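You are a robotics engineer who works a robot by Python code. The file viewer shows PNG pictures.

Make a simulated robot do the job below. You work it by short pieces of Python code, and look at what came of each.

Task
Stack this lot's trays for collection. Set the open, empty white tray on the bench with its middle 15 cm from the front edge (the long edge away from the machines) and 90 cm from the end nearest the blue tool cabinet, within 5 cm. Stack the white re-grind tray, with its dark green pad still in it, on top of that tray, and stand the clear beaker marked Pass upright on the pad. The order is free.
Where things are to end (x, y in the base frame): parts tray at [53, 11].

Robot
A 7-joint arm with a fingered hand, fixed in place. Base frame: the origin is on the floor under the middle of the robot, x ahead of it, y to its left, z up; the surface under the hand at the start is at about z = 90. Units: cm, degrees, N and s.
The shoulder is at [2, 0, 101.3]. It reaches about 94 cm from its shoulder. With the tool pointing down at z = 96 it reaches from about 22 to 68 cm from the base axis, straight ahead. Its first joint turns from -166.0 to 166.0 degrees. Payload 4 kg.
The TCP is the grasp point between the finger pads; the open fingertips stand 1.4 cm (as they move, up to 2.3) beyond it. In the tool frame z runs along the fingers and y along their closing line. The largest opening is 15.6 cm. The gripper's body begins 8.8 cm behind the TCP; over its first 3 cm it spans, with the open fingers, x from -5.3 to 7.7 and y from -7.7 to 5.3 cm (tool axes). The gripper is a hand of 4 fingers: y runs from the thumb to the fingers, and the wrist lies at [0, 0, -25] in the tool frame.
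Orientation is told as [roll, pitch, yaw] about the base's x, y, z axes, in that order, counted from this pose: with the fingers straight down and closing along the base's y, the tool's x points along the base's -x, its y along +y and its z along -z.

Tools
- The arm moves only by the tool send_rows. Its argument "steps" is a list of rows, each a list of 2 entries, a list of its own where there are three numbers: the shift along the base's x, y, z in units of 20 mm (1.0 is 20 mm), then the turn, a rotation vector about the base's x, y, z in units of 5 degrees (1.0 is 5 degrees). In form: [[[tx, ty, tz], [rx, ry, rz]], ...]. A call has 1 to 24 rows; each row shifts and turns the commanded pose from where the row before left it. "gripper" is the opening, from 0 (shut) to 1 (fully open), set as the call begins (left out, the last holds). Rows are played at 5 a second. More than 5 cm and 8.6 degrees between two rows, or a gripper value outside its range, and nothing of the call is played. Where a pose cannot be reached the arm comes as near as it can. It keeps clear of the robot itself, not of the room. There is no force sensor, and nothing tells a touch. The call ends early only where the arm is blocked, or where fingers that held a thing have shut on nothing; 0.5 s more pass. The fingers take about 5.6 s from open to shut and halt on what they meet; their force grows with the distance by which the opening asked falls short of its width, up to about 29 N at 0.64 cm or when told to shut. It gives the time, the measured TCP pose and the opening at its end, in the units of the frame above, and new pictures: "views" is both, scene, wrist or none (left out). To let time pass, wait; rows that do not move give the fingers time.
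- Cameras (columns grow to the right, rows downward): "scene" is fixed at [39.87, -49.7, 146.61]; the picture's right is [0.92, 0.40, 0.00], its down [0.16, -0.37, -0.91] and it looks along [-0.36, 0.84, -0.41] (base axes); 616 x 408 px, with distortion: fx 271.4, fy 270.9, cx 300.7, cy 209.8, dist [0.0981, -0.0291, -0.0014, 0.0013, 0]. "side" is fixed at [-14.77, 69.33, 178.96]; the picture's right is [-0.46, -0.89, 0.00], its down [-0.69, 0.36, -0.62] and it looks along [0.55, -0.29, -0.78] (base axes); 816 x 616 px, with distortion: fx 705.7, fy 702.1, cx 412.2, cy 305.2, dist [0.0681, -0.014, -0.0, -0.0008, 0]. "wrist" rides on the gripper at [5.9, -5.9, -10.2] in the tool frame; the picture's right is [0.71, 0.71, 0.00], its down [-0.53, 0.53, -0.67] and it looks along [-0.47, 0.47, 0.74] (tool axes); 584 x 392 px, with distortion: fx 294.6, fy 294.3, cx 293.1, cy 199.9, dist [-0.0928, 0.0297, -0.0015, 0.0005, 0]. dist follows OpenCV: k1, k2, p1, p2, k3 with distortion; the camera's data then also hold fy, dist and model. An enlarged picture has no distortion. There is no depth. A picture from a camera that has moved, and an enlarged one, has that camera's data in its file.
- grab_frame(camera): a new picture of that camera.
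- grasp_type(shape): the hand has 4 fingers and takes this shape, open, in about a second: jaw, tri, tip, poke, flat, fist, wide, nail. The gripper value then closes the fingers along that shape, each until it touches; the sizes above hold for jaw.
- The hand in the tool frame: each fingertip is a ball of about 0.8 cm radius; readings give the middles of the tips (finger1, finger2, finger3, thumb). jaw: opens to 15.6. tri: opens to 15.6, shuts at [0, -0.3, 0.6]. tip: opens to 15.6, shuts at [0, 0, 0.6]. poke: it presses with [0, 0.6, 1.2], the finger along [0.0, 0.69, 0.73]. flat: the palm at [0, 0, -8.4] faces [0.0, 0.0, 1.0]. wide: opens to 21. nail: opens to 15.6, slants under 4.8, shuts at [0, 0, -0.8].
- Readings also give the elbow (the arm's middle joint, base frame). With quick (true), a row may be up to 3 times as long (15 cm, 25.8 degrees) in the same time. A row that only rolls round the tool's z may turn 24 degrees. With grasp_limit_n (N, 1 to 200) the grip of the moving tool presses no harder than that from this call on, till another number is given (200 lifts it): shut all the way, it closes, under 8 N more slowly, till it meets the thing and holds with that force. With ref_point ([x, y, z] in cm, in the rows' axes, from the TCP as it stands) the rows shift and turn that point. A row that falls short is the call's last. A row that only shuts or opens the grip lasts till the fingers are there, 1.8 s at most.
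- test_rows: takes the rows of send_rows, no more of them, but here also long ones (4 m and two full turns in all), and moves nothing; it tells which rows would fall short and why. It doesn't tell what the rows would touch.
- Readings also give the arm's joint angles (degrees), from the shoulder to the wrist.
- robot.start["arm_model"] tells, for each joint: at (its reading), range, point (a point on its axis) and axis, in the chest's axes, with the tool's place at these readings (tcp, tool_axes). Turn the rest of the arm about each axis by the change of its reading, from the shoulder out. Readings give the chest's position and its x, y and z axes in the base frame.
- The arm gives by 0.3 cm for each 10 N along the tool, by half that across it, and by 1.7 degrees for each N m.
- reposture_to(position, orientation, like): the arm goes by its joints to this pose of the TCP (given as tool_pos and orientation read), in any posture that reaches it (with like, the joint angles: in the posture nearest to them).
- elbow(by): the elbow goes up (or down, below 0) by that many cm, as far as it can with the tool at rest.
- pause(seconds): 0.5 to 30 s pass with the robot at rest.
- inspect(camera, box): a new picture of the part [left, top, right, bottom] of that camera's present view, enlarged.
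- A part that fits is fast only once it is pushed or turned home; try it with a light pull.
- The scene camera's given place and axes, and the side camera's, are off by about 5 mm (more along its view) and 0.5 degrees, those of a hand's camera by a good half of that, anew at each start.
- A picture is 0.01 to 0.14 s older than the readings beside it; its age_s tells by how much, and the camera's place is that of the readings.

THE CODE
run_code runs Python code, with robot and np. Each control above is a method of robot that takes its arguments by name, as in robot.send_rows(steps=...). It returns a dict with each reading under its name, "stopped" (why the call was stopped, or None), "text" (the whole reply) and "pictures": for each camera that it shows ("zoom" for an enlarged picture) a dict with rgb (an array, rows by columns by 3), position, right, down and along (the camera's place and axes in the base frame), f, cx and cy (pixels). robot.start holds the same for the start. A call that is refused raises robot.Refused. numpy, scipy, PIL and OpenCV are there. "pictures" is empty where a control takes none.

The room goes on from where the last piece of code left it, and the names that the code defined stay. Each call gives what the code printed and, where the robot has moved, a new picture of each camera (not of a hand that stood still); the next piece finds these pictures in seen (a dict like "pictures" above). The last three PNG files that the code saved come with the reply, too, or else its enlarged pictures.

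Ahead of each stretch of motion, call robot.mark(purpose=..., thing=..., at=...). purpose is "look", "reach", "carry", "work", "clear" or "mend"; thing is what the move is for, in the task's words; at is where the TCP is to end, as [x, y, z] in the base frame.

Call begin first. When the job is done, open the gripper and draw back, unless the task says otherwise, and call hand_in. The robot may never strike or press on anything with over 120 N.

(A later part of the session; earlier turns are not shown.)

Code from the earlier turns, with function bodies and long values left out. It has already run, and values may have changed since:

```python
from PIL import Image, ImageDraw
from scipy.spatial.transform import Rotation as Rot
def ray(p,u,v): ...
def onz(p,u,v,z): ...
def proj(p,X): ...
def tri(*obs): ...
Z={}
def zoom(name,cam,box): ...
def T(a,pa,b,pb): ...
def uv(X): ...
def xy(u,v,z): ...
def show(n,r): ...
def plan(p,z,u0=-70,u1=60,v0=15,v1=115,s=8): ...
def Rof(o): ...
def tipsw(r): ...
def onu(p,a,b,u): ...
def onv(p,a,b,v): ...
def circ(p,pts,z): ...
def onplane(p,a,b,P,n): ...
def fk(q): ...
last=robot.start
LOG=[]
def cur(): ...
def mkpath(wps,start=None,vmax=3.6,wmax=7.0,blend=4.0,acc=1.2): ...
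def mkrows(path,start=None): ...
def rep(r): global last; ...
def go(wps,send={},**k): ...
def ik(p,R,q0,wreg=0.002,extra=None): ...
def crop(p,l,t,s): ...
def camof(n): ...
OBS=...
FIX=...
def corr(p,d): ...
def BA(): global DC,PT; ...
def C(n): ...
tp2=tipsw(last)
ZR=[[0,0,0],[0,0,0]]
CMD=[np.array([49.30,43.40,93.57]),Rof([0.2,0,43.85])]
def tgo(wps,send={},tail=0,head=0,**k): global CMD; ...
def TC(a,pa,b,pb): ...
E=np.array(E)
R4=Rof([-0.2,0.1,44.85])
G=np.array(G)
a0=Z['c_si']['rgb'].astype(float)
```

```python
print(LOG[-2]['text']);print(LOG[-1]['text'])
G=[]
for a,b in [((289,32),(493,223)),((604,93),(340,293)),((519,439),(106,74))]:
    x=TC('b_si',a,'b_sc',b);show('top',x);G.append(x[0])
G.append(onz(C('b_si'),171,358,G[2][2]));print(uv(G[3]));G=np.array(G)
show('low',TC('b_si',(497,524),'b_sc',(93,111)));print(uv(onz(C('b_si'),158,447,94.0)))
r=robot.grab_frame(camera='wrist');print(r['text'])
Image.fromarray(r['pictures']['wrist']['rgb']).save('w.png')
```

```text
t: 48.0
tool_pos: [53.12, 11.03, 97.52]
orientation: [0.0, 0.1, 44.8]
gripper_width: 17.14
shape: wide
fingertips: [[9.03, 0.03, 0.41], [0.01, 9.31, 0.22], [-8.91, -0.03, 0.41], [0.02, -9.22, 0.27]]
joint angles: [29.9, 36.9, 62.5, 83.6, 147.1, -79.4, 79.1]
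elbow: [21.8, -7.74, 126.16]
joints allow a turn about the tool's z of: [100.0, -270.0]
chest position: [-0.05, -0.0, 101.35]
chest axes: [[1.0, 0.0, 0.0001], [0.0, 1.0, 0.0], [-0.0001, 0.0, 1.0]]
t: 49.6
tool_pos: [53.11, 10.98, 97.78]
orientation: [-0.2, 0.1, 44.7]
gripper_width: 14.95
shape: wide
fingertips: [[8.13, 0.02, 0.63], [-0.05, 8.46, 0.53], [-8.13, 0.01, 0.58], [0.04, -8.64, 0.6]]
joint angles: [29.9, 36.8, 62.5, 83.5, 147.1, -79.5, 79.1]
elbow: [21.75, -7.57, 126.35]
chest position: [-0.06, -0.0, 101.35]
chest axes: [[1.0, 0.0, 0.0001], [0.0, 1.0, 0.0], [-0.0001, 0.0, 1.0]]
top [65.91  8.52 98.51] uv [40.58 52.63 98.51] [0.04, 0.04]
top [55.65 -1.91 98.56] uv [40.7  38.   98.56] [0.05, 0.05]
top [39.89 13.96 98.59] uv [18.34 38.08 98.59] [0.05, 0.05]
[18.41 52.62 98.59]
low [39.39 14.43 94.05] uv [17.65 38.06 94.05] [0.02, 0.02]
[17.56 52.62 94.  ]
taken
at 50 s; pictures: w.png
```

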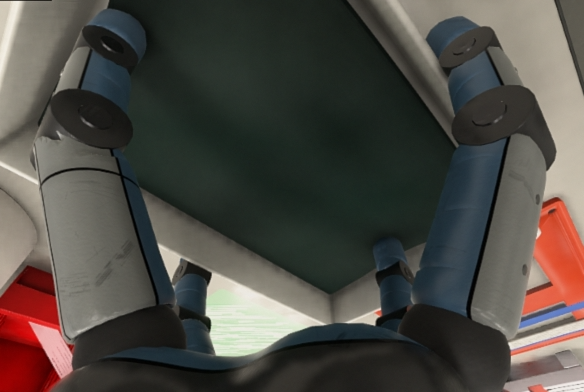

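```python
r=tgo([(CMD[0]+[0,0,0.9],R4)],dict(gripper=0.80),vmax=.5,acc=.7,tail=3);print(r['text'])
zoom('b_si','side',[455,140,625,300]);zoom('b_sc','scene',[385,265,555,400])
```

```text
t 50.9 stop None pos [53.02, 10.98, 98.45] uv [29.73 45.25 98.45] ori [-0.1, 0.2, 44.7] w 16.63 
 tips [[9.25, 0.06, 0.34], [0.0, 9.19, 0.25], [-9.21, 0.01, 0.32], [0.06, -9.11, 0.36]] 
 q [29.9, 36.4, 62.8, 82.9, 147.5, -80.3, 78.9] elbow [21.77, -7.37, 126.33]
 rows 5 err [-0.03 -0.02  0.  ]
t: 50.9
tool_pos: [53.02, 10.98, 98.45]
orientation: [-0.1, 0.2, 44.7]
gripper_width: 16.63
shape: wide
fingertips: [[9.25, 0.06, 0.34], [0.0, 9.19, 0.25], [-9.21, 0.01, 0.32], [0.06, -9.11, 0.36]]
joint angles: [29.9, 36.4, 62.8, 82.9, 147.5, -80.3, 78.9]
elbow: [21.77, -7.37, 126.33]
joints allow a turn about the tool's z of: [100.0, -270.0]
chest position: [-0.05, -0.0, 101.35]
chest axes: [[1.0, 0.0, 0.0], [0.0, 1.0, 0.0], [0.0, 0.0, 1.0]]
at 51 s; pictures: scene, wrist, side, 111_zoom.png, 112_zoom.png
```

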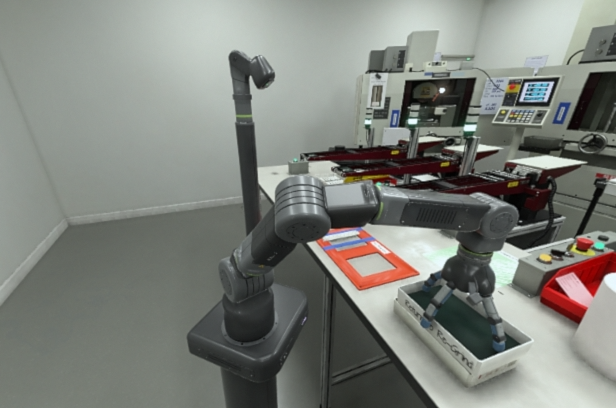

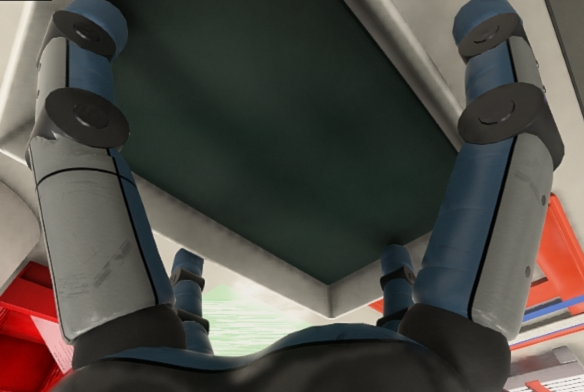

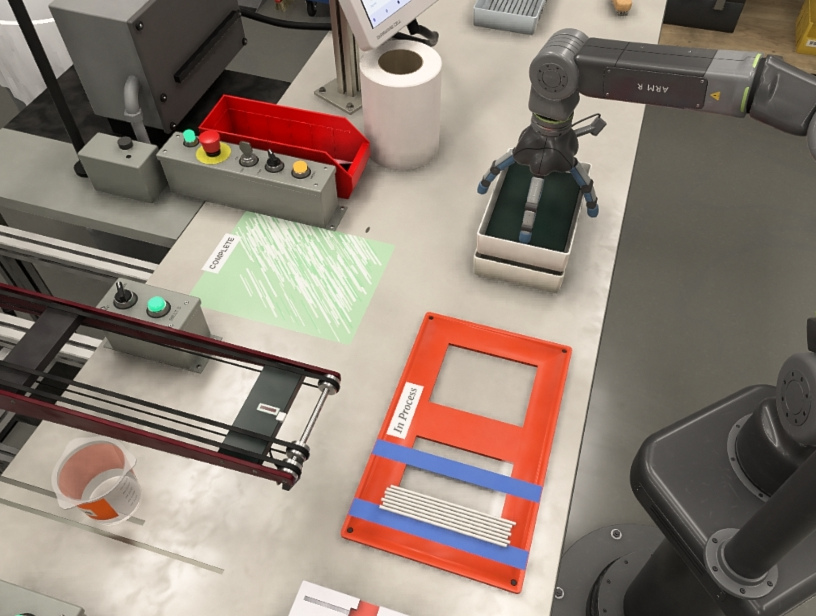

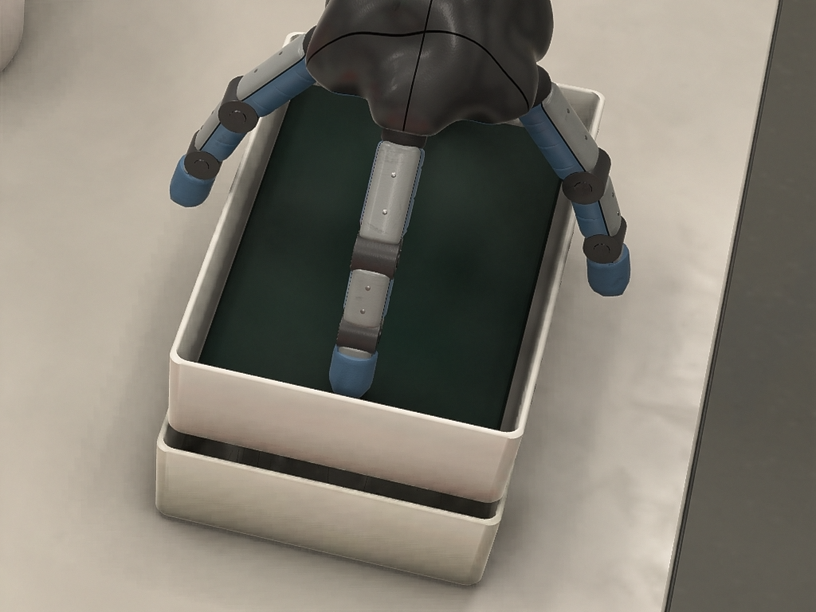

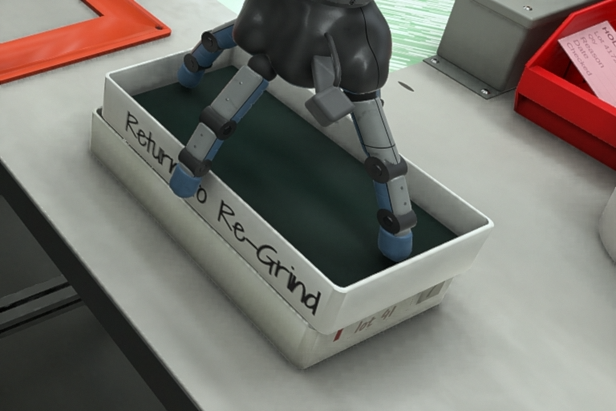

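```python
def RH(psi,pitch=0,roll=0):
    f=np.radians(45+psi);t=np.radians(pitch)
    z=np.array([np.cos(f)*np.cos(t),np.sin(f)*np.cos(t),-np.sin(t)]);l=np.array([-np.sin(f),np.cos(f),0]);up=np.cross(z,l)
    return np.array([(l+up)/2**.5,(up-l)/2**.5,z]).T@Rot.from_euler('z',roll,degrees=True).as_matrix()
def track(path,q0):
    q=np.array(q0,float);out=[]
    for p,R in path:
        q,e=ik(p,R,q,wreg=0.004);out.append(np.r_[q,e,uv(fk(q)[2][3])])
    return np.array(out)
qa,e=ik(np.array([52,12,104.]),R4,last['joint angles'])
qb,e=ik(xy(-8,63,99),RH(25),[-10,35,50,120,20,-65,100]);print(qa,qb,e)
for s in np.linspace(0,1,9):
    t,R,p,a=fk(qa+(qb-qa)*s);print('  ',uv(t),uv(R[:,2]),uv((R[:,0]-R[:,1])/2**.5))
path=mkpath([(xy(-14,67,96.6),RH(28)),(xy(-31,81.3,96.6),RH(32)),(xy(-34.8,87,96.6),RH(32))],start=(xy(-8,63,99),RH(25)))
print(track(path,qb).round(1))
zoom('belt_sc','scene',[372,178,462,222]);zoom('belt_si','side',[0,330,260,500])
```

```text
[ 29.1   33.34  64.86  77.79 149.9  -87.11  78.43] [-16.81  29.56  28.82 124.23 -32.07 -57.97  47.93] 0.0005985553359900057
   [ 28.28  45.25 104.  ] [ 0. -0. -1.] [ 0.71 -0.71  0.  ]
   [ 34.32  45.06 101.78] [ 0.4  -0.09 -0.91] [ 0.76 -0.53  0.39]
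   [ 38.71  47.19 103.18] [ 0.73 -0.06 -0.68] [ 0.65 -0.26  0.72]
   [ 39.68  51.89 106.52] [ 0.92  0.12 -0.38] [0.38 0.02 0.93]
   [ 36.14  58.19 109.81] [ 0.92  0.39 -0.09] [-0.01  0.23  0.97]
   [ 28.09  64.25 111.3 ] [0.73 0.68 0.12] [-0.43  0.3   0.85]
   [ 16.66  68.02 109.93] [0.38 0.9  0.21] [-0.77  0.19  0.6 ]
   [  3.85  67.83 105.59] [-0.03  0.99  0.16] [-0.95 -0.08  0.29]
   [-8. 63. 99.] [-0.42  0.91 -0.  ] [-0.91 -0.42  0.  ]
[[-17.6  30.6  28.9 123.2 -31.7 -57.7  47.3   0.    8.7  19.4 127.7]
 [-19.5  33.1  29.1 120.7 -30.9 -56.9  46.    0.    8.6  20.7 126.9]
 [-22.6  36.9  29.4 116.4 -29.9 -55.5  44.2   0.    8.1  22.6 125.4]
 [-26.   40.6  29.6 111.  -28.7 -53.2  42.7   0.    7.3  24.4 124. ]
 [-29.4  44.   29.8 105.  -27.4 -50.3  41.7   0.    6.3  25.9 122.5]
 [-32.8  47.4  30.   98.4 -26.4 -47.   40.8   0.    5.1  27.3 121. ]
 [-36.2  51.1  30.   91.2 -25.9 -43.5  40.3   0.    3.7  28.7 119.3]
 [-39.7  55.1  30.   83.2 -26.  -39.7  40.2   0.    2.2  30.  117.4]
 [-43.3  59.5  30.1  74.1 -26.8 -35.4  40.7   0.    0.4  31.1 115.1]
 [-47.   65.   30.4  62.9 -29.1 -30.3  42.4   0.   -1.6  32.2 112.2]
 [-50.7  71.4  31.3  49.7 -34.1 -24.3  46.3   0.   -3.7  32.9 108.7]
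 [-53.9  77.   32.4  37.8 -42.  -19.3  53.    0.   -5.6  33.1 105.6]
 [-55.8  80.2  32.8  30.9 -48.9 -16.8  59.5   0.   -6.7  33.  103.8]]
at 51 s; pictures: 114_zoom.png, 115_zoom.png
```

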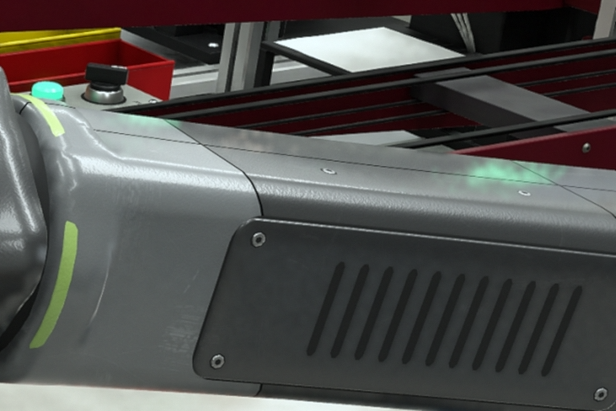

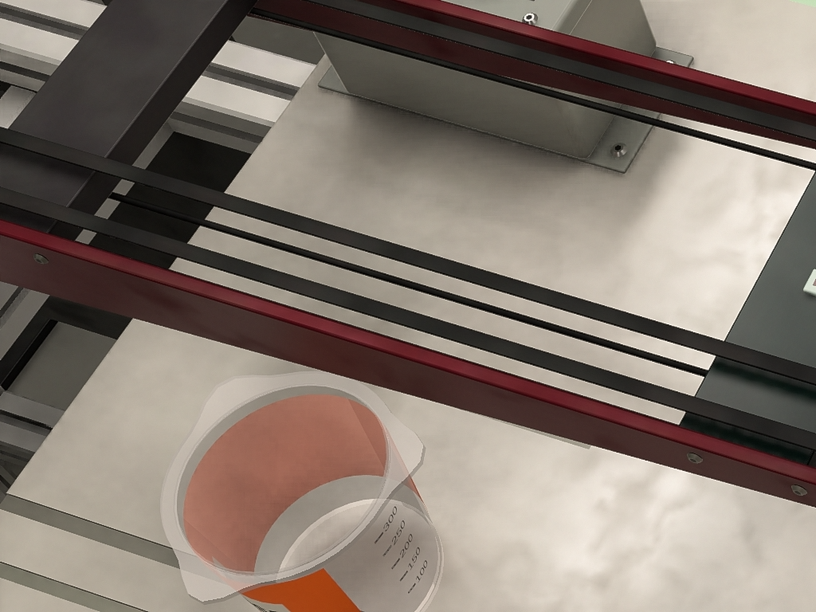

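```python
c=C('belt_si')
ub=uv(onz(c,500,281,106.95))[0];print(ub,[onu(c,*q,ub) for q in [(705,372),(400,281),(115,197)]])
print('cable',uv(tri((C('conv_si'),287,462),(C('conv_sc'),142,208))[0]),uv(tri((C('conv_si'),256,392),(C('conv_sc'),180,211))[0]))
print('plate edge',onv(C('conv_si'),228,445,66.0),onv(C('conv_sc'),185,155,66.0))
def mid(s,lat):
    t,R,p,a=fk(qa+(qb-qa)*s);z=R[:,2];zu=uv(z);zu[0]-=lat;zu[2]=min(zu[2],-np.cos(np.pi/2*min(1,s*1.1))*.8);z2=xy(*zu);z2/=np.linalg.norm(z2)
    ax=np.cross(z,z2);return Rot.from_rotvec(ax/np.linalg.norm(ax)*np.arccos(z@z2)).as_matrix()@R
pA=np.array([53,11,104.5]);pB=xy(-7,62,100)
wps=[]
for s in (.2,.4,.6,.8):
    wps.append((pA+(pB-pA)*s+[0,0,9*np.sin(np.pi*s**.8)],mid(s,.45*np.sin(np.pi*s))))
wps.append((pB,RH(25)))
path=mkpath(wps,start=(pA,R4),wmax=8.4,vmax=4,acc=1.6,blend=6)
print(len(path));print(track(path,qa).round(1))
print([round(float((p+np.array([[9.4,0,1],[0,9.4,1],[-9.4,0,1],[0,-9.4,1]])@R.T)[:,2].min()),1) for p,R in path])
full=[(pA,R4)]+path[1::2]+[path[-1]]+[(xy(-14,67,96.6),RH(28)),(xy(-31,81.3,96.6),RH(32)),(xy(-34.8,87,96.6),RH(32))]
print(robot.test_rows(steps=mkrows(full,start=CMD))['text'])
```

```text
-28.396703748892918 [array([-28.4 ,  71.49, 104.44]), array([-28.4 ,  84.21, 104.31]), array([-28.4 ,  96.85, 104.09])]
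cable [-29.3   64.75 101.91] [-27.96  66.03 102.22]
plate edge [-29.97  66.   103.9 ] [-28.8   66.   104.26]
31
[[  27.2   34.    64.1   74.9  147.9  -89.3   76.8    0.    19.    10.6
   127.4]
 [  23.7   32.8   63.8   74.5  144.8  -91.1   76.2    0.    17.9   11.4
   127.8]
 [  18.3   31.5   63.2   73.8  140.   -94.    75.1    0.    16.4   12.6
   128.2]
 [  13.    30.6   62.7   73.3  135.1  -96.6   73.4    0.    14.9   13.7
   128.5]
 [   9.3   29.5   62.8   74.2  131.   -97.6   70.9    0.    13.7   14.3
   128.9]
 [   7.3   28.1   63.6   76.5  127.7  -96.8   67.7    0.    12.7   14.3
   129.3]
 [   7.1   26.3   65.1   79.9  125.3  -94.3   64.1    0.    11.8   13.8
   129.9]
 [   7.3   24.4   66.8   83.4  123.1  -91.3   60.3    0.    11.    13.1
   130.4]
 [   8.    22.4   68.6   86.9  121.1  -88.    56.5    0.    10.2   12.4
   130.9]
 [   9.4   20.2   70.7   90.8  119.4  -84.    52.7    0.     9.4   11.5
   131.5]
 [  11.9   17.7   73.1   95.   117.8  -79.1   49.     0.     8.6   10.3
   132.1]
 [  15.5   14.6   75.8   99.5  116.6  -73.2   45.1    0.     7.5    9.
   132.6]
 [  20.3   10.9   79.3  103.9  116.1  -66.4   41.1    0.     6.1    7.6
   133.2]
 [  27.4    4.9   83.2  107.9  117.8  -57.2   35.8    0.     3.3    5.9
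   133.8]
 [  24.2   -4.8   74.7  111.8  124.3  -44.7   27.7    0.    -1.5    4.1
   133.9]
 [  20.9   -9.    69.2  115.2  125.3  -36.1   22.1    0.    -3.5    3.
   133.7]
 [  18.8  -11.7   65.8  118.4  123.5  -28.5   18.4    0.    -4.7    2.2
   133.6]
 [  19.8  -14.3   65.7  121.6  118.   -21.1   18.7    0.    -6.     1.7
   133.3]
 [  27.8  -21.3   70.6  124.8  111.   -10.4   23.5    0.    -9.8    1.6
   132.2]
 [  39.   -38.6   74.2  127.9  119.9    8.4   19.1    0.   -18.4    2.9
   127.4]
 [  44.1  -50.    75.   130.6  129.7   21.7   11.     0.   -23.     4.6
   123. ]
 [  47.7  -57.5   76.   132.6  137.7   32.2    3.     0.   -25.4    6.3
   119.6]
 [  50.8  -62.8   77.4  134.1  144.1   41.4   -4.6    0.   -26.7    7.9
   117. ]
 [  53.9  -66.7   79.1  134.9  149.4   50.   -11.7    0.   -27.3    9.6
   114.9]
 [  55.9  -63.2   83.   135.2  155.1   55.   -25.7    0.   -26.3   10.5
   116.4]
 [  58.9  -42.9   92.9  134.8  160.5   55.   -56.2    0.   -19.4   10.3
   125.1]
 [  81.3  -19.3  121.7  133.7  162.6   55.   -90.4    0.    -6.9   11.4
   131.4]
 [ 105.1  -15.8  147.   131.5  158.9   55.  -102.5    1.1   -2.8   12.7
   131.8]
 [ 105.1  -17.9  147.   128.9  154.2   55.  -105.1    2.6   -3.3   13.6
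   131.4]
 [ 105.   -19.4  147.   127.1  151.1   55.  -107.     3.6   -3.7   14.3
   131. ]
 [ 105.   -20.   147.   126.3  149.8   55.  -107.8    3.9   -3.9   14.6
   130.9]]
[103.6, 104.1, 104.8, 105.5, 106.0, 106.2, 106.1, 106.1, 106.2, 106.1, 106.0, 105.4, 104.7, 104.0, 103.3, 102.7, 102.0, 101.2, 100.4, 99.4, 98.6, 97.9, 97.2, 96.7, 96.1, 95.5, 94.9, 94.2, 93.7, 93.5, 93.4]
every row is in reach
fingertips at the last pose, as now bent (base frame): [[30.6, 87.9, 103.1], [43.3, 84.9, 103.1], [43.3, 84.9, 90.1], [30.6, 87.9, 90.1]]
at 51 s; pictures: scene, wrist, side
```

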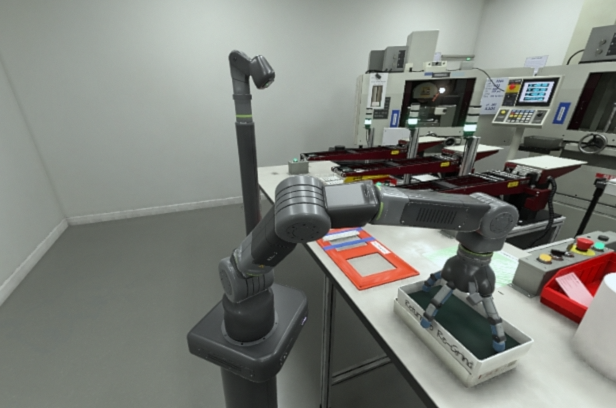

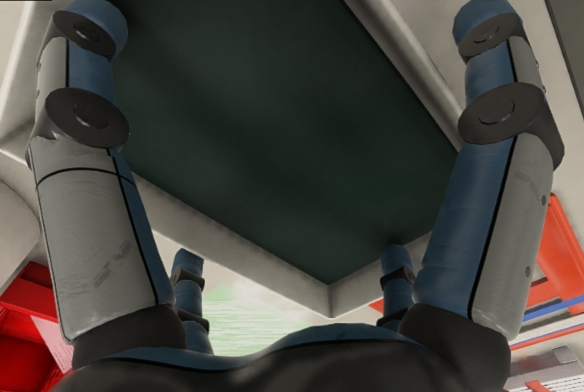

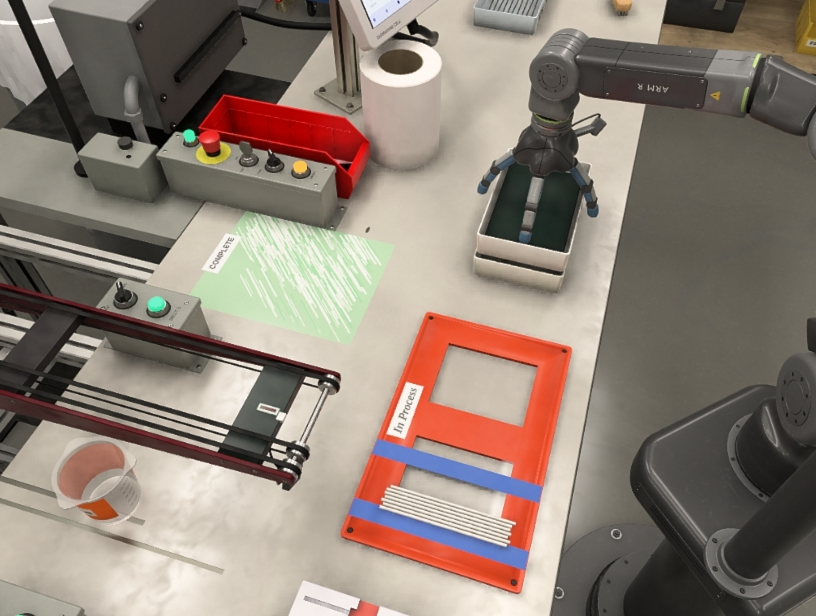

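```python
def RR(psi,pitch=0): return RH(psi,pitch,180)
print(np.degrees(Rot.from_matrix(RR(-45,90)@R4.T).as_rotvec()))
for psi in (0,10,20,30,40):
  for (su,sv) in [(-6,65.5)]:
    full=[(pA,R4),(xy(12,56,108),RR((psi-45)/2,50)),(xy(-6,68,101),RR(psi,10)),(xy(-9,69,96.6),RR(psi)),(xy(-31,81.3,96.6),RR(32)),(xy(-34.8,87,96.6),RR(32)),(xy(-31,81.3,96.6),RR(32)),(xy(su,sv,96.6),RR(psi)),(xy(su,sv,100),RR(psi,45)),(xy(su,sv,97.5),RR(psi,90)),(xy(su+3,sv-4,103),RR(psi,90)),([53,11,108],RR(psi-35,90))]
    print(psi,robot.test_rows(steps=mkrows(full,start=CMD))['text'].split('\n')[0])
```

```text
[0.21 0.07 0.15]
0 every row is in reach
10 every row is in reach
20 every row is in reach
30 every row is in reach
40 every row is in reach
at 51 s; pictures: scene, wrist, side
```

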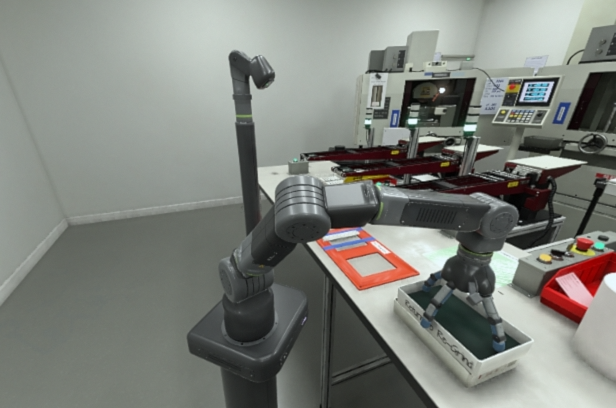

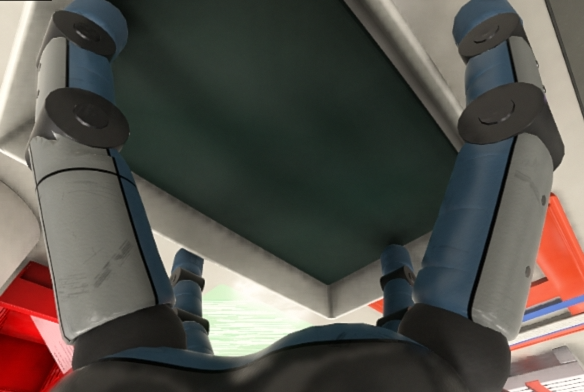

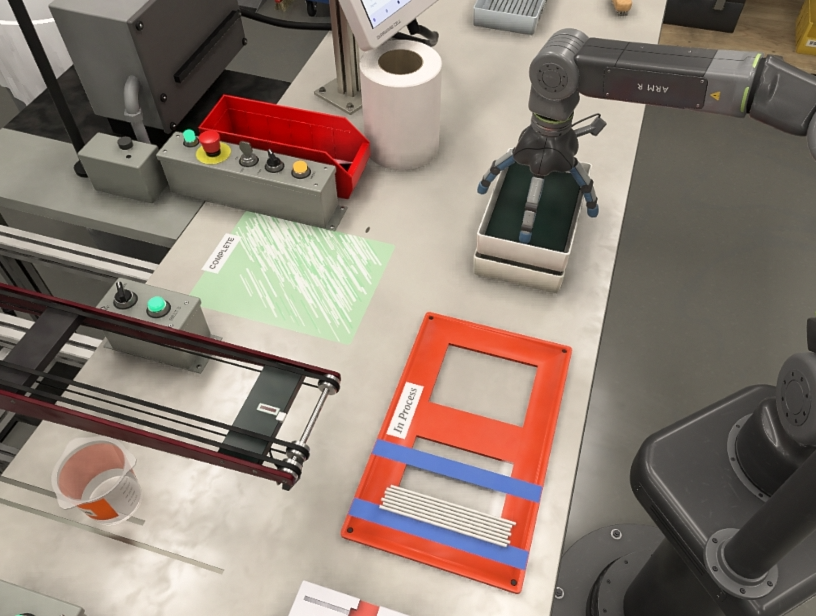

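```python
robot.mark(purpose='reach',thing='clear beaker marked Pass',at=xy(-34.8,87,96.6).tolist())
wps=[([53.03,11,104],R4),(xy(14,58,107),RR(-10,52)),(xy(-1,69,103),RR(22,15))]
path=mkpath(wps,start=CMD,vmax=3.4,blend=2.5,acc=.8);print(len(path));print(track(path,last['joint angles'])[::3].round(0))
r=tgo(wps,vmax=3.4,blend=2.5,acc=.8)
rep(robot.grasp_type(shape='jaw'))
```

```text
20
[[ 30.  36.  63.  82. 148. -81.  79.   0.  20.  10. 127.]
 [ 30.  33.  65.  78. 149. -85.  77.   0.  19.  10. 128.]
 [ 35.  27.  75.  90. 149. -67.  72.   0.  16.   8. 130.]
 [ 38.  23.  83.  99. 145. -48.  69.   0.  14.   7. 131.]
 [ 37.  24.  83. 107. 139. -24.  68.   0.  14.   7. 131.]
 [ 21.  26.  67. 111. 133.   4.  66.   0.  14.  11. 130.]
 [ 10.  33.  57. 109. 134.  18.  56.   0.  16.  15. 127.]]
t 55.2 stop None pos [48.15, 49.48, 102.95] uv [ -0.94  69.03 102.95] ori [-69.3, -43.2, 142.8] w 16.64 
 tips [[9.25, 0.06, 0.34], [0.0, 9.19, 0.25], [-9.21, 0.01, 0.32], [0.06, -9.11, 0.36]] 
 q [4.8, 30.5, 49.8, 108.7, 128.8, 22.3, 64.0] elbow [20.95, 1.14, 128.52]
 rows 20 err [ 0.07 -0.02 -0.05]
t 56.1 stop None pos [48.17, 49.44, 102.94] uv [ -0.9   69.02 102.94] ori [-69.2, -43.3, 142.7] w 15.61 
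 tips [[8.58, 0.12, 0.62], [-0.01, 8.54, 0.57], [-8.65, 0.02, 0.6], [0.05, -8.58, 0.58]] 
 q [4.9, 30.5, 49.9, 108.7, 128.8, 22.3, 64.0] elbow [20.95, 1.14, 128.52]
at 56 s; pictures: scene, wrist, side
```

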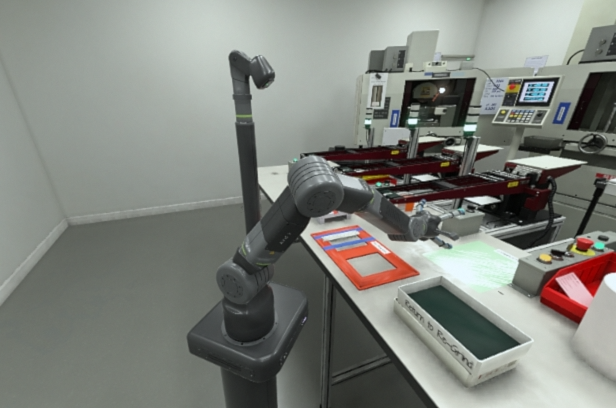

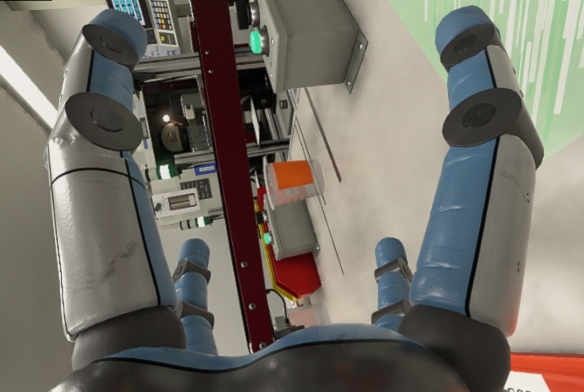

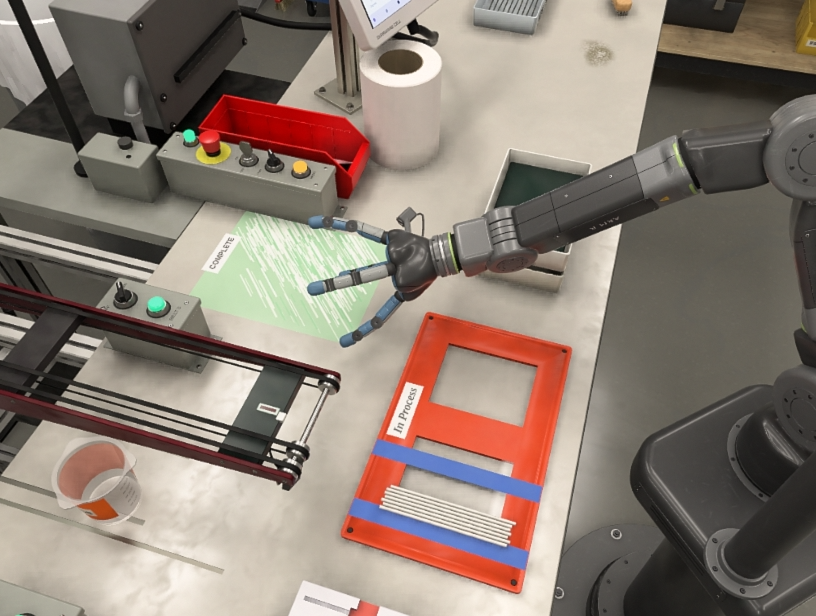

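```python
S7=seen
zoom('w7a','wrist',[225,140,360,230]);zoom('w7b','wrist',[215,255,350,355])
r=tgo([(xy(-8,71.5,97.6),RR(28))],dict(gripper=0.79),vmax=2,wmax=4,acc=.7)
zoom('f_si','side',[265,235,505,415]);zoom('f_sc','scene',[370,185,480,265])
for n in ('w7a','f_si','f_sc'): Image.fromarray(Z[n]['rgb']).save(n+'.png')
```

```text
t 58.0 stop None pos [44.89, 56.17, 97.45] uv [-7.98 71.46 97.45] ori [-90.0, -44.9, 163.0] w 12.15 
 tips [[6.89, -0.03, 0.58], [-0.03, 7.06, 0.59], [-6.95, 0.02, 0.64], [-0.05, -6.89, 0.61]] 
 q [-8.2, 47.6, 42.1, 104.8, 137.0, 44.6, 44.1] elbow [27.24, 5.78, 121.05]
 rows 8 err [-0.01 -0.04 -0.15]
at 58 s; pictures: scene, wrist, side, w7a.png, f_si.png, f_sc.png
```

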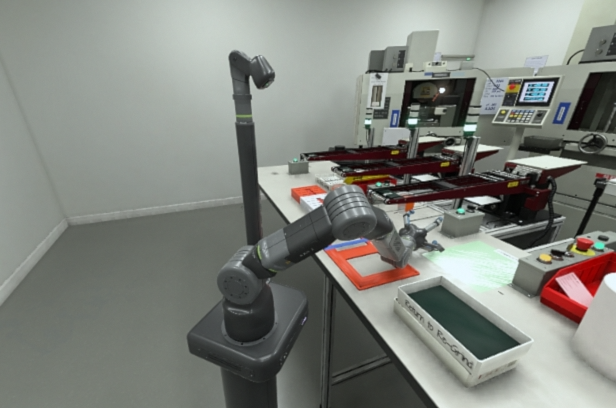

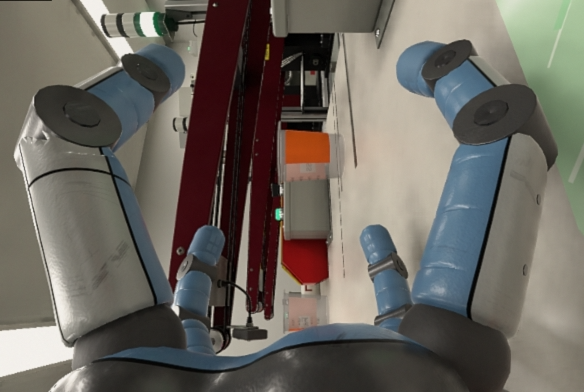

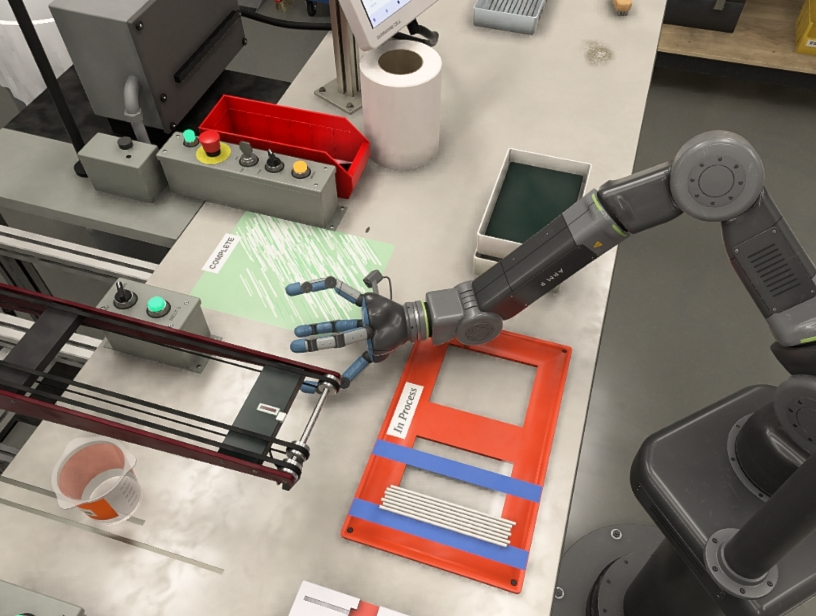

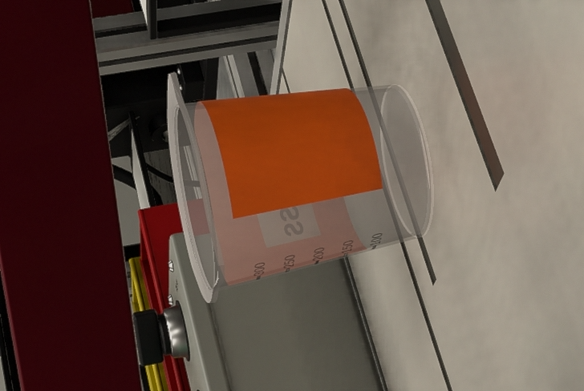

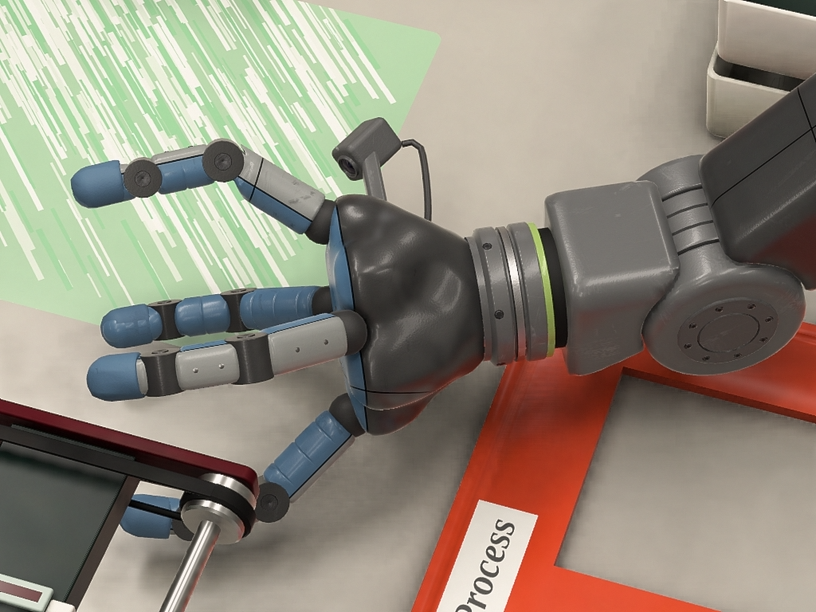

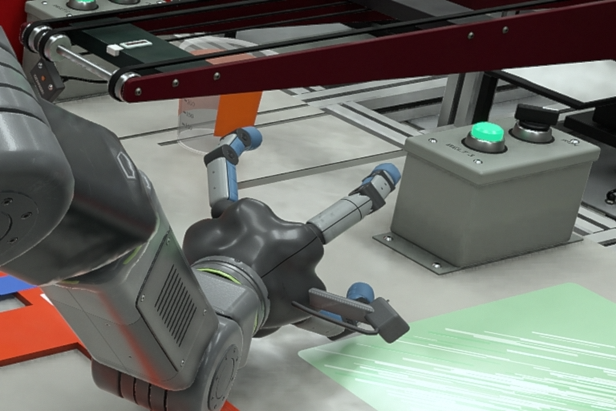

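```python
S8=seen
pT,RT=cur()
def intool(c,a,b,axis,val):
    X=onplane(c,a,b,pT+RT[:,axis]*val,RT[:,axis]);return RT.T@(X-pT)
cw=corr(S8['wrist'],DC[2])
for w in (.8,.9,1.0):
    print(w,'thumb J1',intool(cw,84,114,0,w),intool(C('f_si'),223,161,0,-w),'J2',intool(cw,143,70,0,w),intool(C('f_si'),143,177,0,-w),'edge',intool(C('f_si'),223,141,0,-w))
    print('  f1 J1',intool(cw,490,113,1,-w),' f2 J1',intool(C('f_si'),272,503,0,-w))
zoom('w8a','wrist',[190,110,385,240]);zoom('w8b','wrist',[170,230,350,352]);zoom('w8c','wrist',[262,122,362,189])
```

```text
0.8 thumb J1 [ 0.8  -7.38 -4.66] [-0.8  -7.22 -4.97] J2 [ 0.8  -7.24 -1.54] [-0.8 -7.  -1.6] edge [-0.8  -8.05 -5.08]
  f1 J1 [ 7.16 -0.8  -4.42]  f2 J1 [-0.8   7.49 -5.01]
0.9 thumb J1 [ 0.9  -7.35 -4.78] [-0.9  -7.23 -4.97] J2 [ 0.9  -7.22 -1.71] [-0.9  -7.01 -1.6 ] edge [-0.9  -8.05 -5.08]
  f1 J1 [ 7.14 -0.9  -4.54]  f2 J1 [-0.9   7.47 -5.01]
1.0 thumb J1 [ 1.   -7.33 -4.89] [-1.   -7.23 -4.97] J2 [ 1.   -7.19 -1.89] [-1.   -7.02 -1.61] edge [-1.   -8.06 -5.08]
  f1 J1 [ 7.12 -1.   -4.66]  f2 J1 [-1.    7.44 -5.01]
at 58 s; pictures: 135_zoom.png, 136_zoom.png, 137_zoom.png
```

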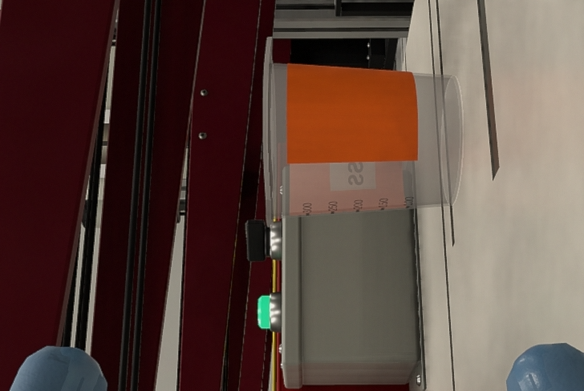

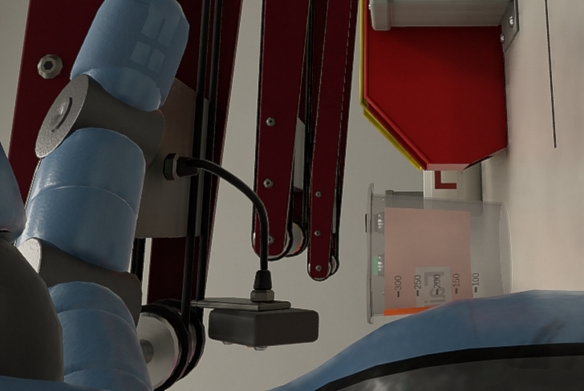

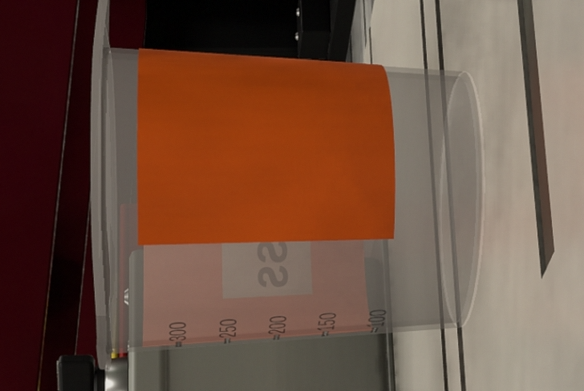

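```python
OBS['lab_b']=[('w7a',382,188),('w8c',393,238),('scb',280,315)]
OBS['lab_t']=[('w7a',233,219),('w8c',139,245)]
OBS['m100']+=[('w7a',378,247),('w8c',376,335)]
OBS['tape']+=[('w7a',436,279),('w8a',454.5,242)]
OBS['tape2']=[('w7a',497,190),('w8a',493,180),('w8c',543,277)]
FIX+=[(tp2[0],'h2si',620,424),(tp2[1],'h2si',305,545),(tp2[0],'h2sc',176,304),(tp2[3],'h2sc',418,351)]
BA()
Image.fromarray(Z['w7b']['rgb']).save('w7b.png')
```

```text
[[-0.04  0.04  0.04  0.03  0.06  0.07]
 [ 0.12  0.66  0.18  0.68 -0.11 -0.21]
 [ 0.04 -0.16 -0.46 -0.84  0.11  0.32]] rms 0.5205055245868514 2.7837363566953153
hA [44.36 35.41 90.47] [ 6.33 56.4  90.47]
hB [29.5  20.4  90.36] [ 6.44 35.28 90.36]
hC [ 4.08 45.78 90.36] [-29.48  35.26  90.36]
hD [18.97 60.83 90.5 ] [-29.6   56.42  90.5 ]
d1 [49.76 41.2  90.23] [ 6.05 64.32 90.23]
d2 [52.57 45.2  90.26] [ 5.21 69.14 90.26]
d3 [47.81 41.72 90.22] [ 4.31 63.31 90.22]
d4 [53.04 36.4  90.23] [11.77 63.24 90.23]
d5 [43.33 48.84 90.25] [-3.89 65.17 90.25]
d6 [46.34 51.92 90.27] [-3.95 69.48 90.27]
E1 [62.15 40.35 94.31] [15.41 72.48 94.31]
E2 [51.9  30.31 94.23] [15.27 58.13 94.23]
E3 [36.45 46.27 94.28] [-6.94 58.49 94.28]
E4 [46.65 56.28 94.35] [-6.81 72.78 94.35]
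R1 [46.25 57.03 94.4 ] [-7.62 73.03 94.4 ]
R2 [36.18 46.84 94.35] [-7.54 58.7  94.35]
R3 [20.45 62.53 94.36] [-29.75  58.68  94.36]
R4 [30.54 72.66 94.46] [-29.78  72.97  94.46]
spot [67.22 35.81 89.93] [22.21 72.86 89.93]
tape [32.46 83.34 90.09] [-35.98  81.88  90.09]
m100 [34.19 83.89 92.39] [-35.14  83.49  92.39]
block [ 28.93  63.9  106.26] [-24.73  65.64 106.26]
sens [23.35 66.11 99.36] [-30.24  63.26  99.36]
lab_b [37.1  82.49 92.31] [-32.1   84.56  92.31]
lab_t [37.01 82.3  98.4 ] [-32.02  84.36  98.4 ]
tape2 [38.53 75.73 90.19] [-26.3   80.79  90.19]
at 58 s; pictures: w7b.png
```

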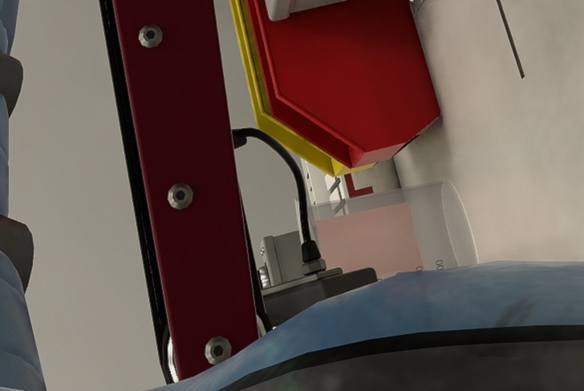

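```python
OBS['b1']=[('w7b',218,349),('conv_sc',287,235)];OBS['b2']=[('w7b',180,196),('conv_sc',362,217)];OBS['b3']=[('w7b',150,36),('conv_sc',444,204),('w8b',48,66)]
import io,contextlib
with contextlib.redirect_stdout(io.StringIO()): BA()
print(DC)
for k in ('spot','tape','tape2','hA','m100','b1','b2','b3','sens'): print(k,uv(PT[k]))
show('gland',TC('w7b',(246,133),'w8b',(196,164)));show('sens gland',TC('w7b',(314,266),'w8b',(262,296)));show('cable mid',TC('w7b',(300,190),'w8b',(262,215)))
ul=-31.75;ur=uv(PT['b2'])[0]-.1
print('right rail bottom',[onu(C('w7b'),*q,ur) for q in [(213,0),(240,190),(257,320)]],[onu(C('w7a'),*q,ur) for q in [(91,0),(138,390)]])
print('left rail bottom',[onu(C('w8a'),*q,ul) for q in [(201,0),(178,200),(157,385)]],[onu(C('w8b'),*q,ul) for q in [(242,0),(213,250)]])
print('sensor',onu(C('w8b'),319,325,-30))
zb=90.05
print('base',circ(C('sib'),[(635,385),(620,450),(560,522),(450,555),(390,541),(620,325)],zb),circ(C('w7a'),[(393,85),(415,110),(431,170),(432,215),(418,238),(395,215),(381,140)],zb))
for z in (99,99.3): print('inner rim',z,circ(C('sib'),[(172,300),(200,210),(290,120),(410,87),(500,112),(540,190),(520,275),(440,368),(310,418),(220,393)],z),'outer',circ(C('sib'),[(145,295),(160,225),(400,63),(460,72),(510,100),(155,355)],z))
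B=xy(-34.7,87.05,0)
for n,pts in (('w8c',[(140,48),(385,66),(460,71),(140,347),(455,329),(98,200)]),('w7a',[(197,101),(350,89),(225,286),(410,239)])):
    for q in pts:
        o,rr_=ray(C(n),*q);t=((B-o)[:2]@rr_[:2])/(rr_[:2]@rr_[:2]);X=o+t*rr_;print(n,q,'r',round(np.linalg.norm((X-B)[:2]),2),'z',round(X[2],2))
```

```text
[[ 0.03  0.02 -0.07  0.01  0.01  0.07]
 [ 0.11  0.61  0.1   0.69 -0.11 -0.2 ]
 [ 0.14 -0.03 -0.48 -0.7  -0.03  0.15]]
spot [22.19 72.91 89.94]
tape [-36.05  81.92  90.09]
tape2 [-26.44  80.83  90.15]
hA [ 6.3  56.42 90.49]
m100 [-35.21  83.53  92.41]
b1 [-17.36  62.32 105.63]
b2 [-17.33  65.8  105.87]
b3 [-17.23  69.75 105.92]
sens [-30.29  63.27  99.4 ]
gland [ 31.    64.96 103.67] uv [-24.01  67.85 103.67] [0.0, 0.0]
sens gland [ 24.87  65.35 102.11] uv [-28.62  63.8  102.11] [0.02, 0.02]
cable mid [ 27.06  66.7  102.1 ] uv [-28.03  66.3  102.1 ] [0.1, 0.1]
right rail bottom [array([-17.43,  70.4 , 104.15]), array([-17.43,  65.61, 104.44]), array([-17.43,  62.71, 104.65])] [array([-17.43,  84.41, 103.15]), array([-17.43,  73.03, 104.06])]
left rail bottom [array([-31.75,  93.22, 102.78]), array([-31.75,  82.34, 103.41]), array([-31.75,  73.76, 103.9 ])] [array([-31.75,  74.87, 103.9 ]), array([-31.75,  65.17, 104.47])]
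sensor [-30.    62.74 100.24]
base (array([-34.7 ,  87.09,   3.39]), np.float64(0.06)) (array([-35.34,  87.2 ,   3.43]), np.float64(0.21))
inner rim 99 (array([-34.65,  87.13,   3.88]), np.float64(0.1)) outer (array([-34.59,  87.33,   4.34]), np.float64(0.03))
inner rim 99.3 (array([-34.74,  86.94,   3.87]), np.float64(0.1)) outer (array([-34.68,  87.15,   4.32]), np.float64(0.03))
w8c (140, 48) r 3.71 z 98.44
w8c (385, 66) r 3.25 z 92.2
w8c (460, 71) r 3.12 z 90.28
w8c (140, 347) r 3.93 z 98.48
w8c (455, 329) r 3.48 z 90.27
w8c (98, 200) r 0.12 z 99.56
w7a (197, 101) r 3.82 z 98.56
w7a (350, 89) r 3.32 z 92.12
w7a (225, 286) r 3.84 z 98.74
w7a (410, 239) r 3.33 z 90.62
at 58 s; pictures: none, as the robot has not moved
```

```python
ZH=97.05
r=tgo([(xy(-10,73,ZH),RR(29)),(xy(-20,78,ZH),RR(32))],vmax=1.8,wmax=4,acc=.5,blend=1.5)
zoom('f_si','side',[170,255,450,485]);zoom('f_sc','scene',[350,175,470,260])
```

```text
t 60.6 stop None pos [40.96, 69.31, 97.2] uv [-20.05  77.97  97.2 ] ori [-89.9, -45.0, 166.9] w 12.15 
 tips [[6.89, -0.03, 0.58], [-0.03, 7.06, 0.59], [-6.95, 0.02, 0.64], [-0.05, -6.89, 0.61]] 
 q [-24.9, 58.5, 42.2, 84.6, 140.9, 35.6, 40.5] elbow [27.23, 14.79, 115.76]
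 rows 11 err [-0.05  0.01  0.15]
at 61 s; pictures: scene, wrist, side, 140_zoom.png, 141_zoom.png
```

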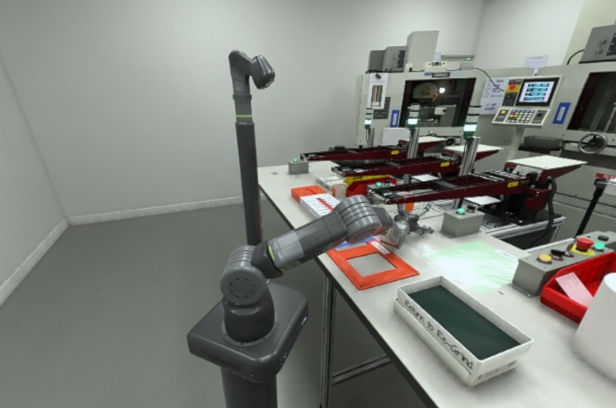

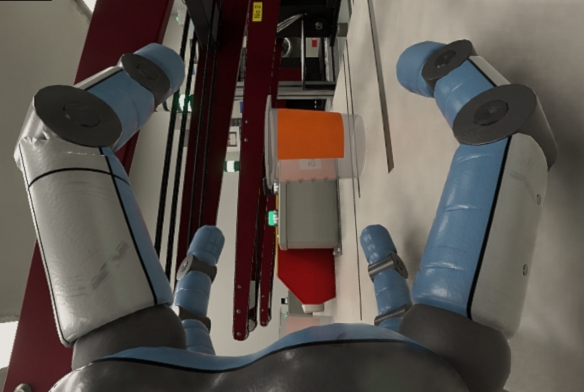

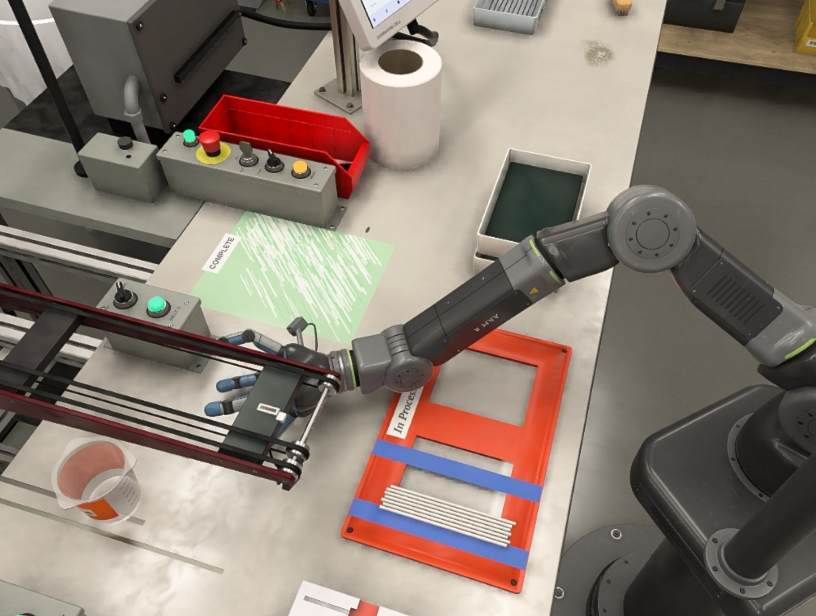

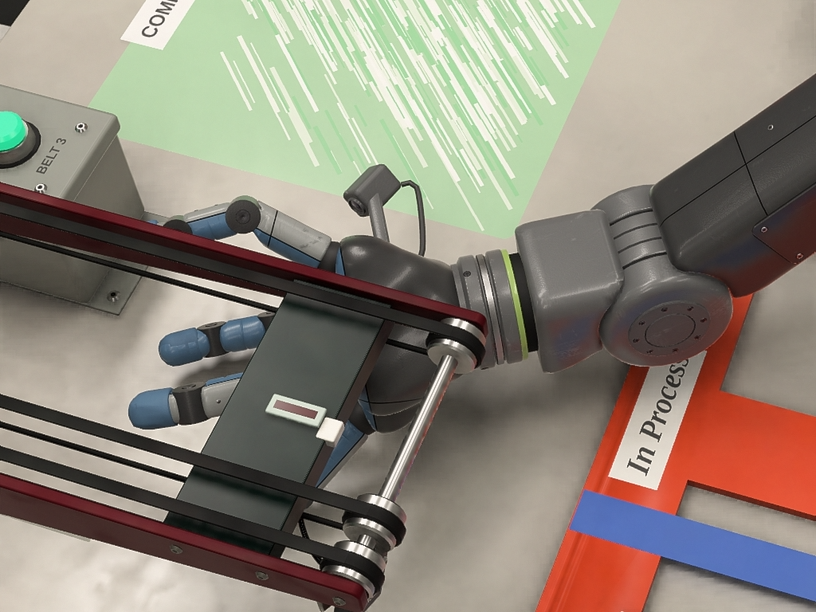

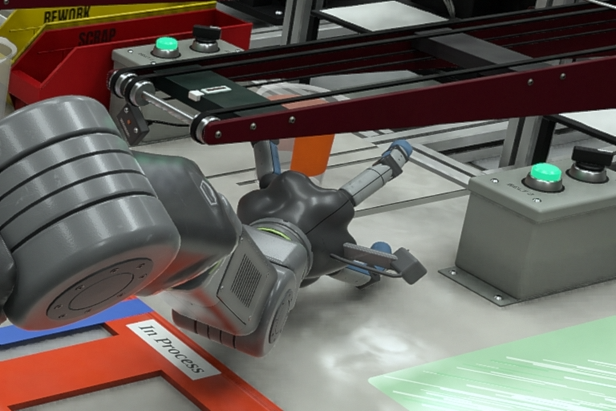

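```python
S9=seen
zoom('w9','wrist',[245,100,395,200])
ZH=96.88
dH=RR(32)[:,2];Bc=xy(-34.8,87.0,ZH)
wps=[(xy(-23,78.4,ZH),RR(32)),(Bc-8.5*dH,RR(32)),(Bc-.3*dH,RR(32))]
tr=track(mkpath(wps,start=CMD,vmax=1.5),last['joint angles'])
obst=[(xy(u,62.3,105.6),1.55) for u in (-18.7,-28.2,-30.4)]+[(xy(u,62.3,105.6),.5) for u in (-21,-23,-25)]+[(xy(-17.5,61.3,104.7),.2),(xy(-29.7,63.3,99.8),.7),(xy(-29.7,61.8,101.9),.7),(xy(-28,66.3,102.1),.3),(xy(-28.6,63.8,102.1),.5),(xy(-24,67.85,103.7),.4),(xy(-26,67.4,102.6),.3)]
def segd(P,a,b):
    t=np.clip((P-a)@(b-a)/((b-a)@(b-a)),0,1);return np.linalg.norm(P-a-t*(b-a))
for x in tr:
    t,R,p,a=fk(x[:7]);d=[min(segd(P,p[4],p[5])-5.5,segd(P,p[5],t-8.8*R[:,2])-5.4)-rad for P,rad in obst];print(uv(t),x[:7].round(0),x[-1].round(0),np.argmin(d),round(min(d),2))
r=tgo(wps[:2]+[(Bc-7*dH,RR(32))],vmax=1.6,wmax=4,acc=.5,blend=1.5)
zoom('f_si','side',[30,330,330,560]);zoom('w10','wrist',[200,30,440,190])
for n in ('w9','f_si','w10'): Image.fromarray(Z[n]['rgb']).save(n+'.png')
```

```text
[-20.79  78.11  97.01] [-26.  59.  42.  84. 142.  35.  40.] 116.0 0 3.89
[-22.19  78.31  96.94] [-28.  59.  42.  83. 144.  35.  39.] 116.0 0 3.32
[-23.59  78.55  96.92] [-30.  60.  42.  81. 145.  35.  37.] 115.0 0 2.81
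[-24.99  78.8   96.9 ] [-32.  61.  41.  80. 147.  34.  36.] 115.0 0 2.39
[-26.39  79.05  96.88] [-34.  61.  41.  78. 149.  34.  35.] 115.0 11 2.06
[-27.72  79.42  96.88] [-36.  62.  41.  76. 150.  33.  34.] 114.0 11 1.64
[-28.93  79.95  96.88] [-38.  63.  40.  73. 151.  32.  34.] 113.0 12 1.37
[-30.04  80.64  96.88] [-39.  65.  40.  70. 151.  31.  33.] 113.0 12 1.05
[-31.04  81.49  96.88] [-41.  67.  40.  66. 151.  29.  33.] 112.0 12 0.85
[-31.93  82.5   96.88] [-43.  69.  40.  61. 150.  27.  34.] 111.0 12 0.74
[-32.71  83.66  96.88] [-45.  71.  41.  55. 147.  24.  36.] 109.0 6 0.68
[-33.47  84.86  96.88] [-47.  74.  42.  48. 144.  21.  38.] 107.0 0 0.41
[-34.22  86.07  96.88] [-50.  78.  43.  40. 137.  18.  43.] 105.0 0 0.27
[-34.64  86.74  96.88] [-52.  81.  45.  34. 130.  15.  49.] 104.0 0 0.32
t 63.1 stop None pos [35.53, 79.15, 96.74] uv [-30.84  81.09  96.74] ori [-90.0, -45.0, 166.9] w 12.15 
 tips [[6.89, -0.03, 0.58], [-0.03, 7.06, 0.59], [-6.95, 0.02, 0.64], [-0.05, -6.89, 0.61]] 
 q [-41.0, 65.9, 40.2, 67.2, 151.9, 29.8, 32.7] elbow [23.99, 22.24, 111.96]
 rows 11 err [ 0.19 -0.16 -0.14]
at 63 s; pictures: scene, wrist, side, w9.png, f_si.png, w10.png
```

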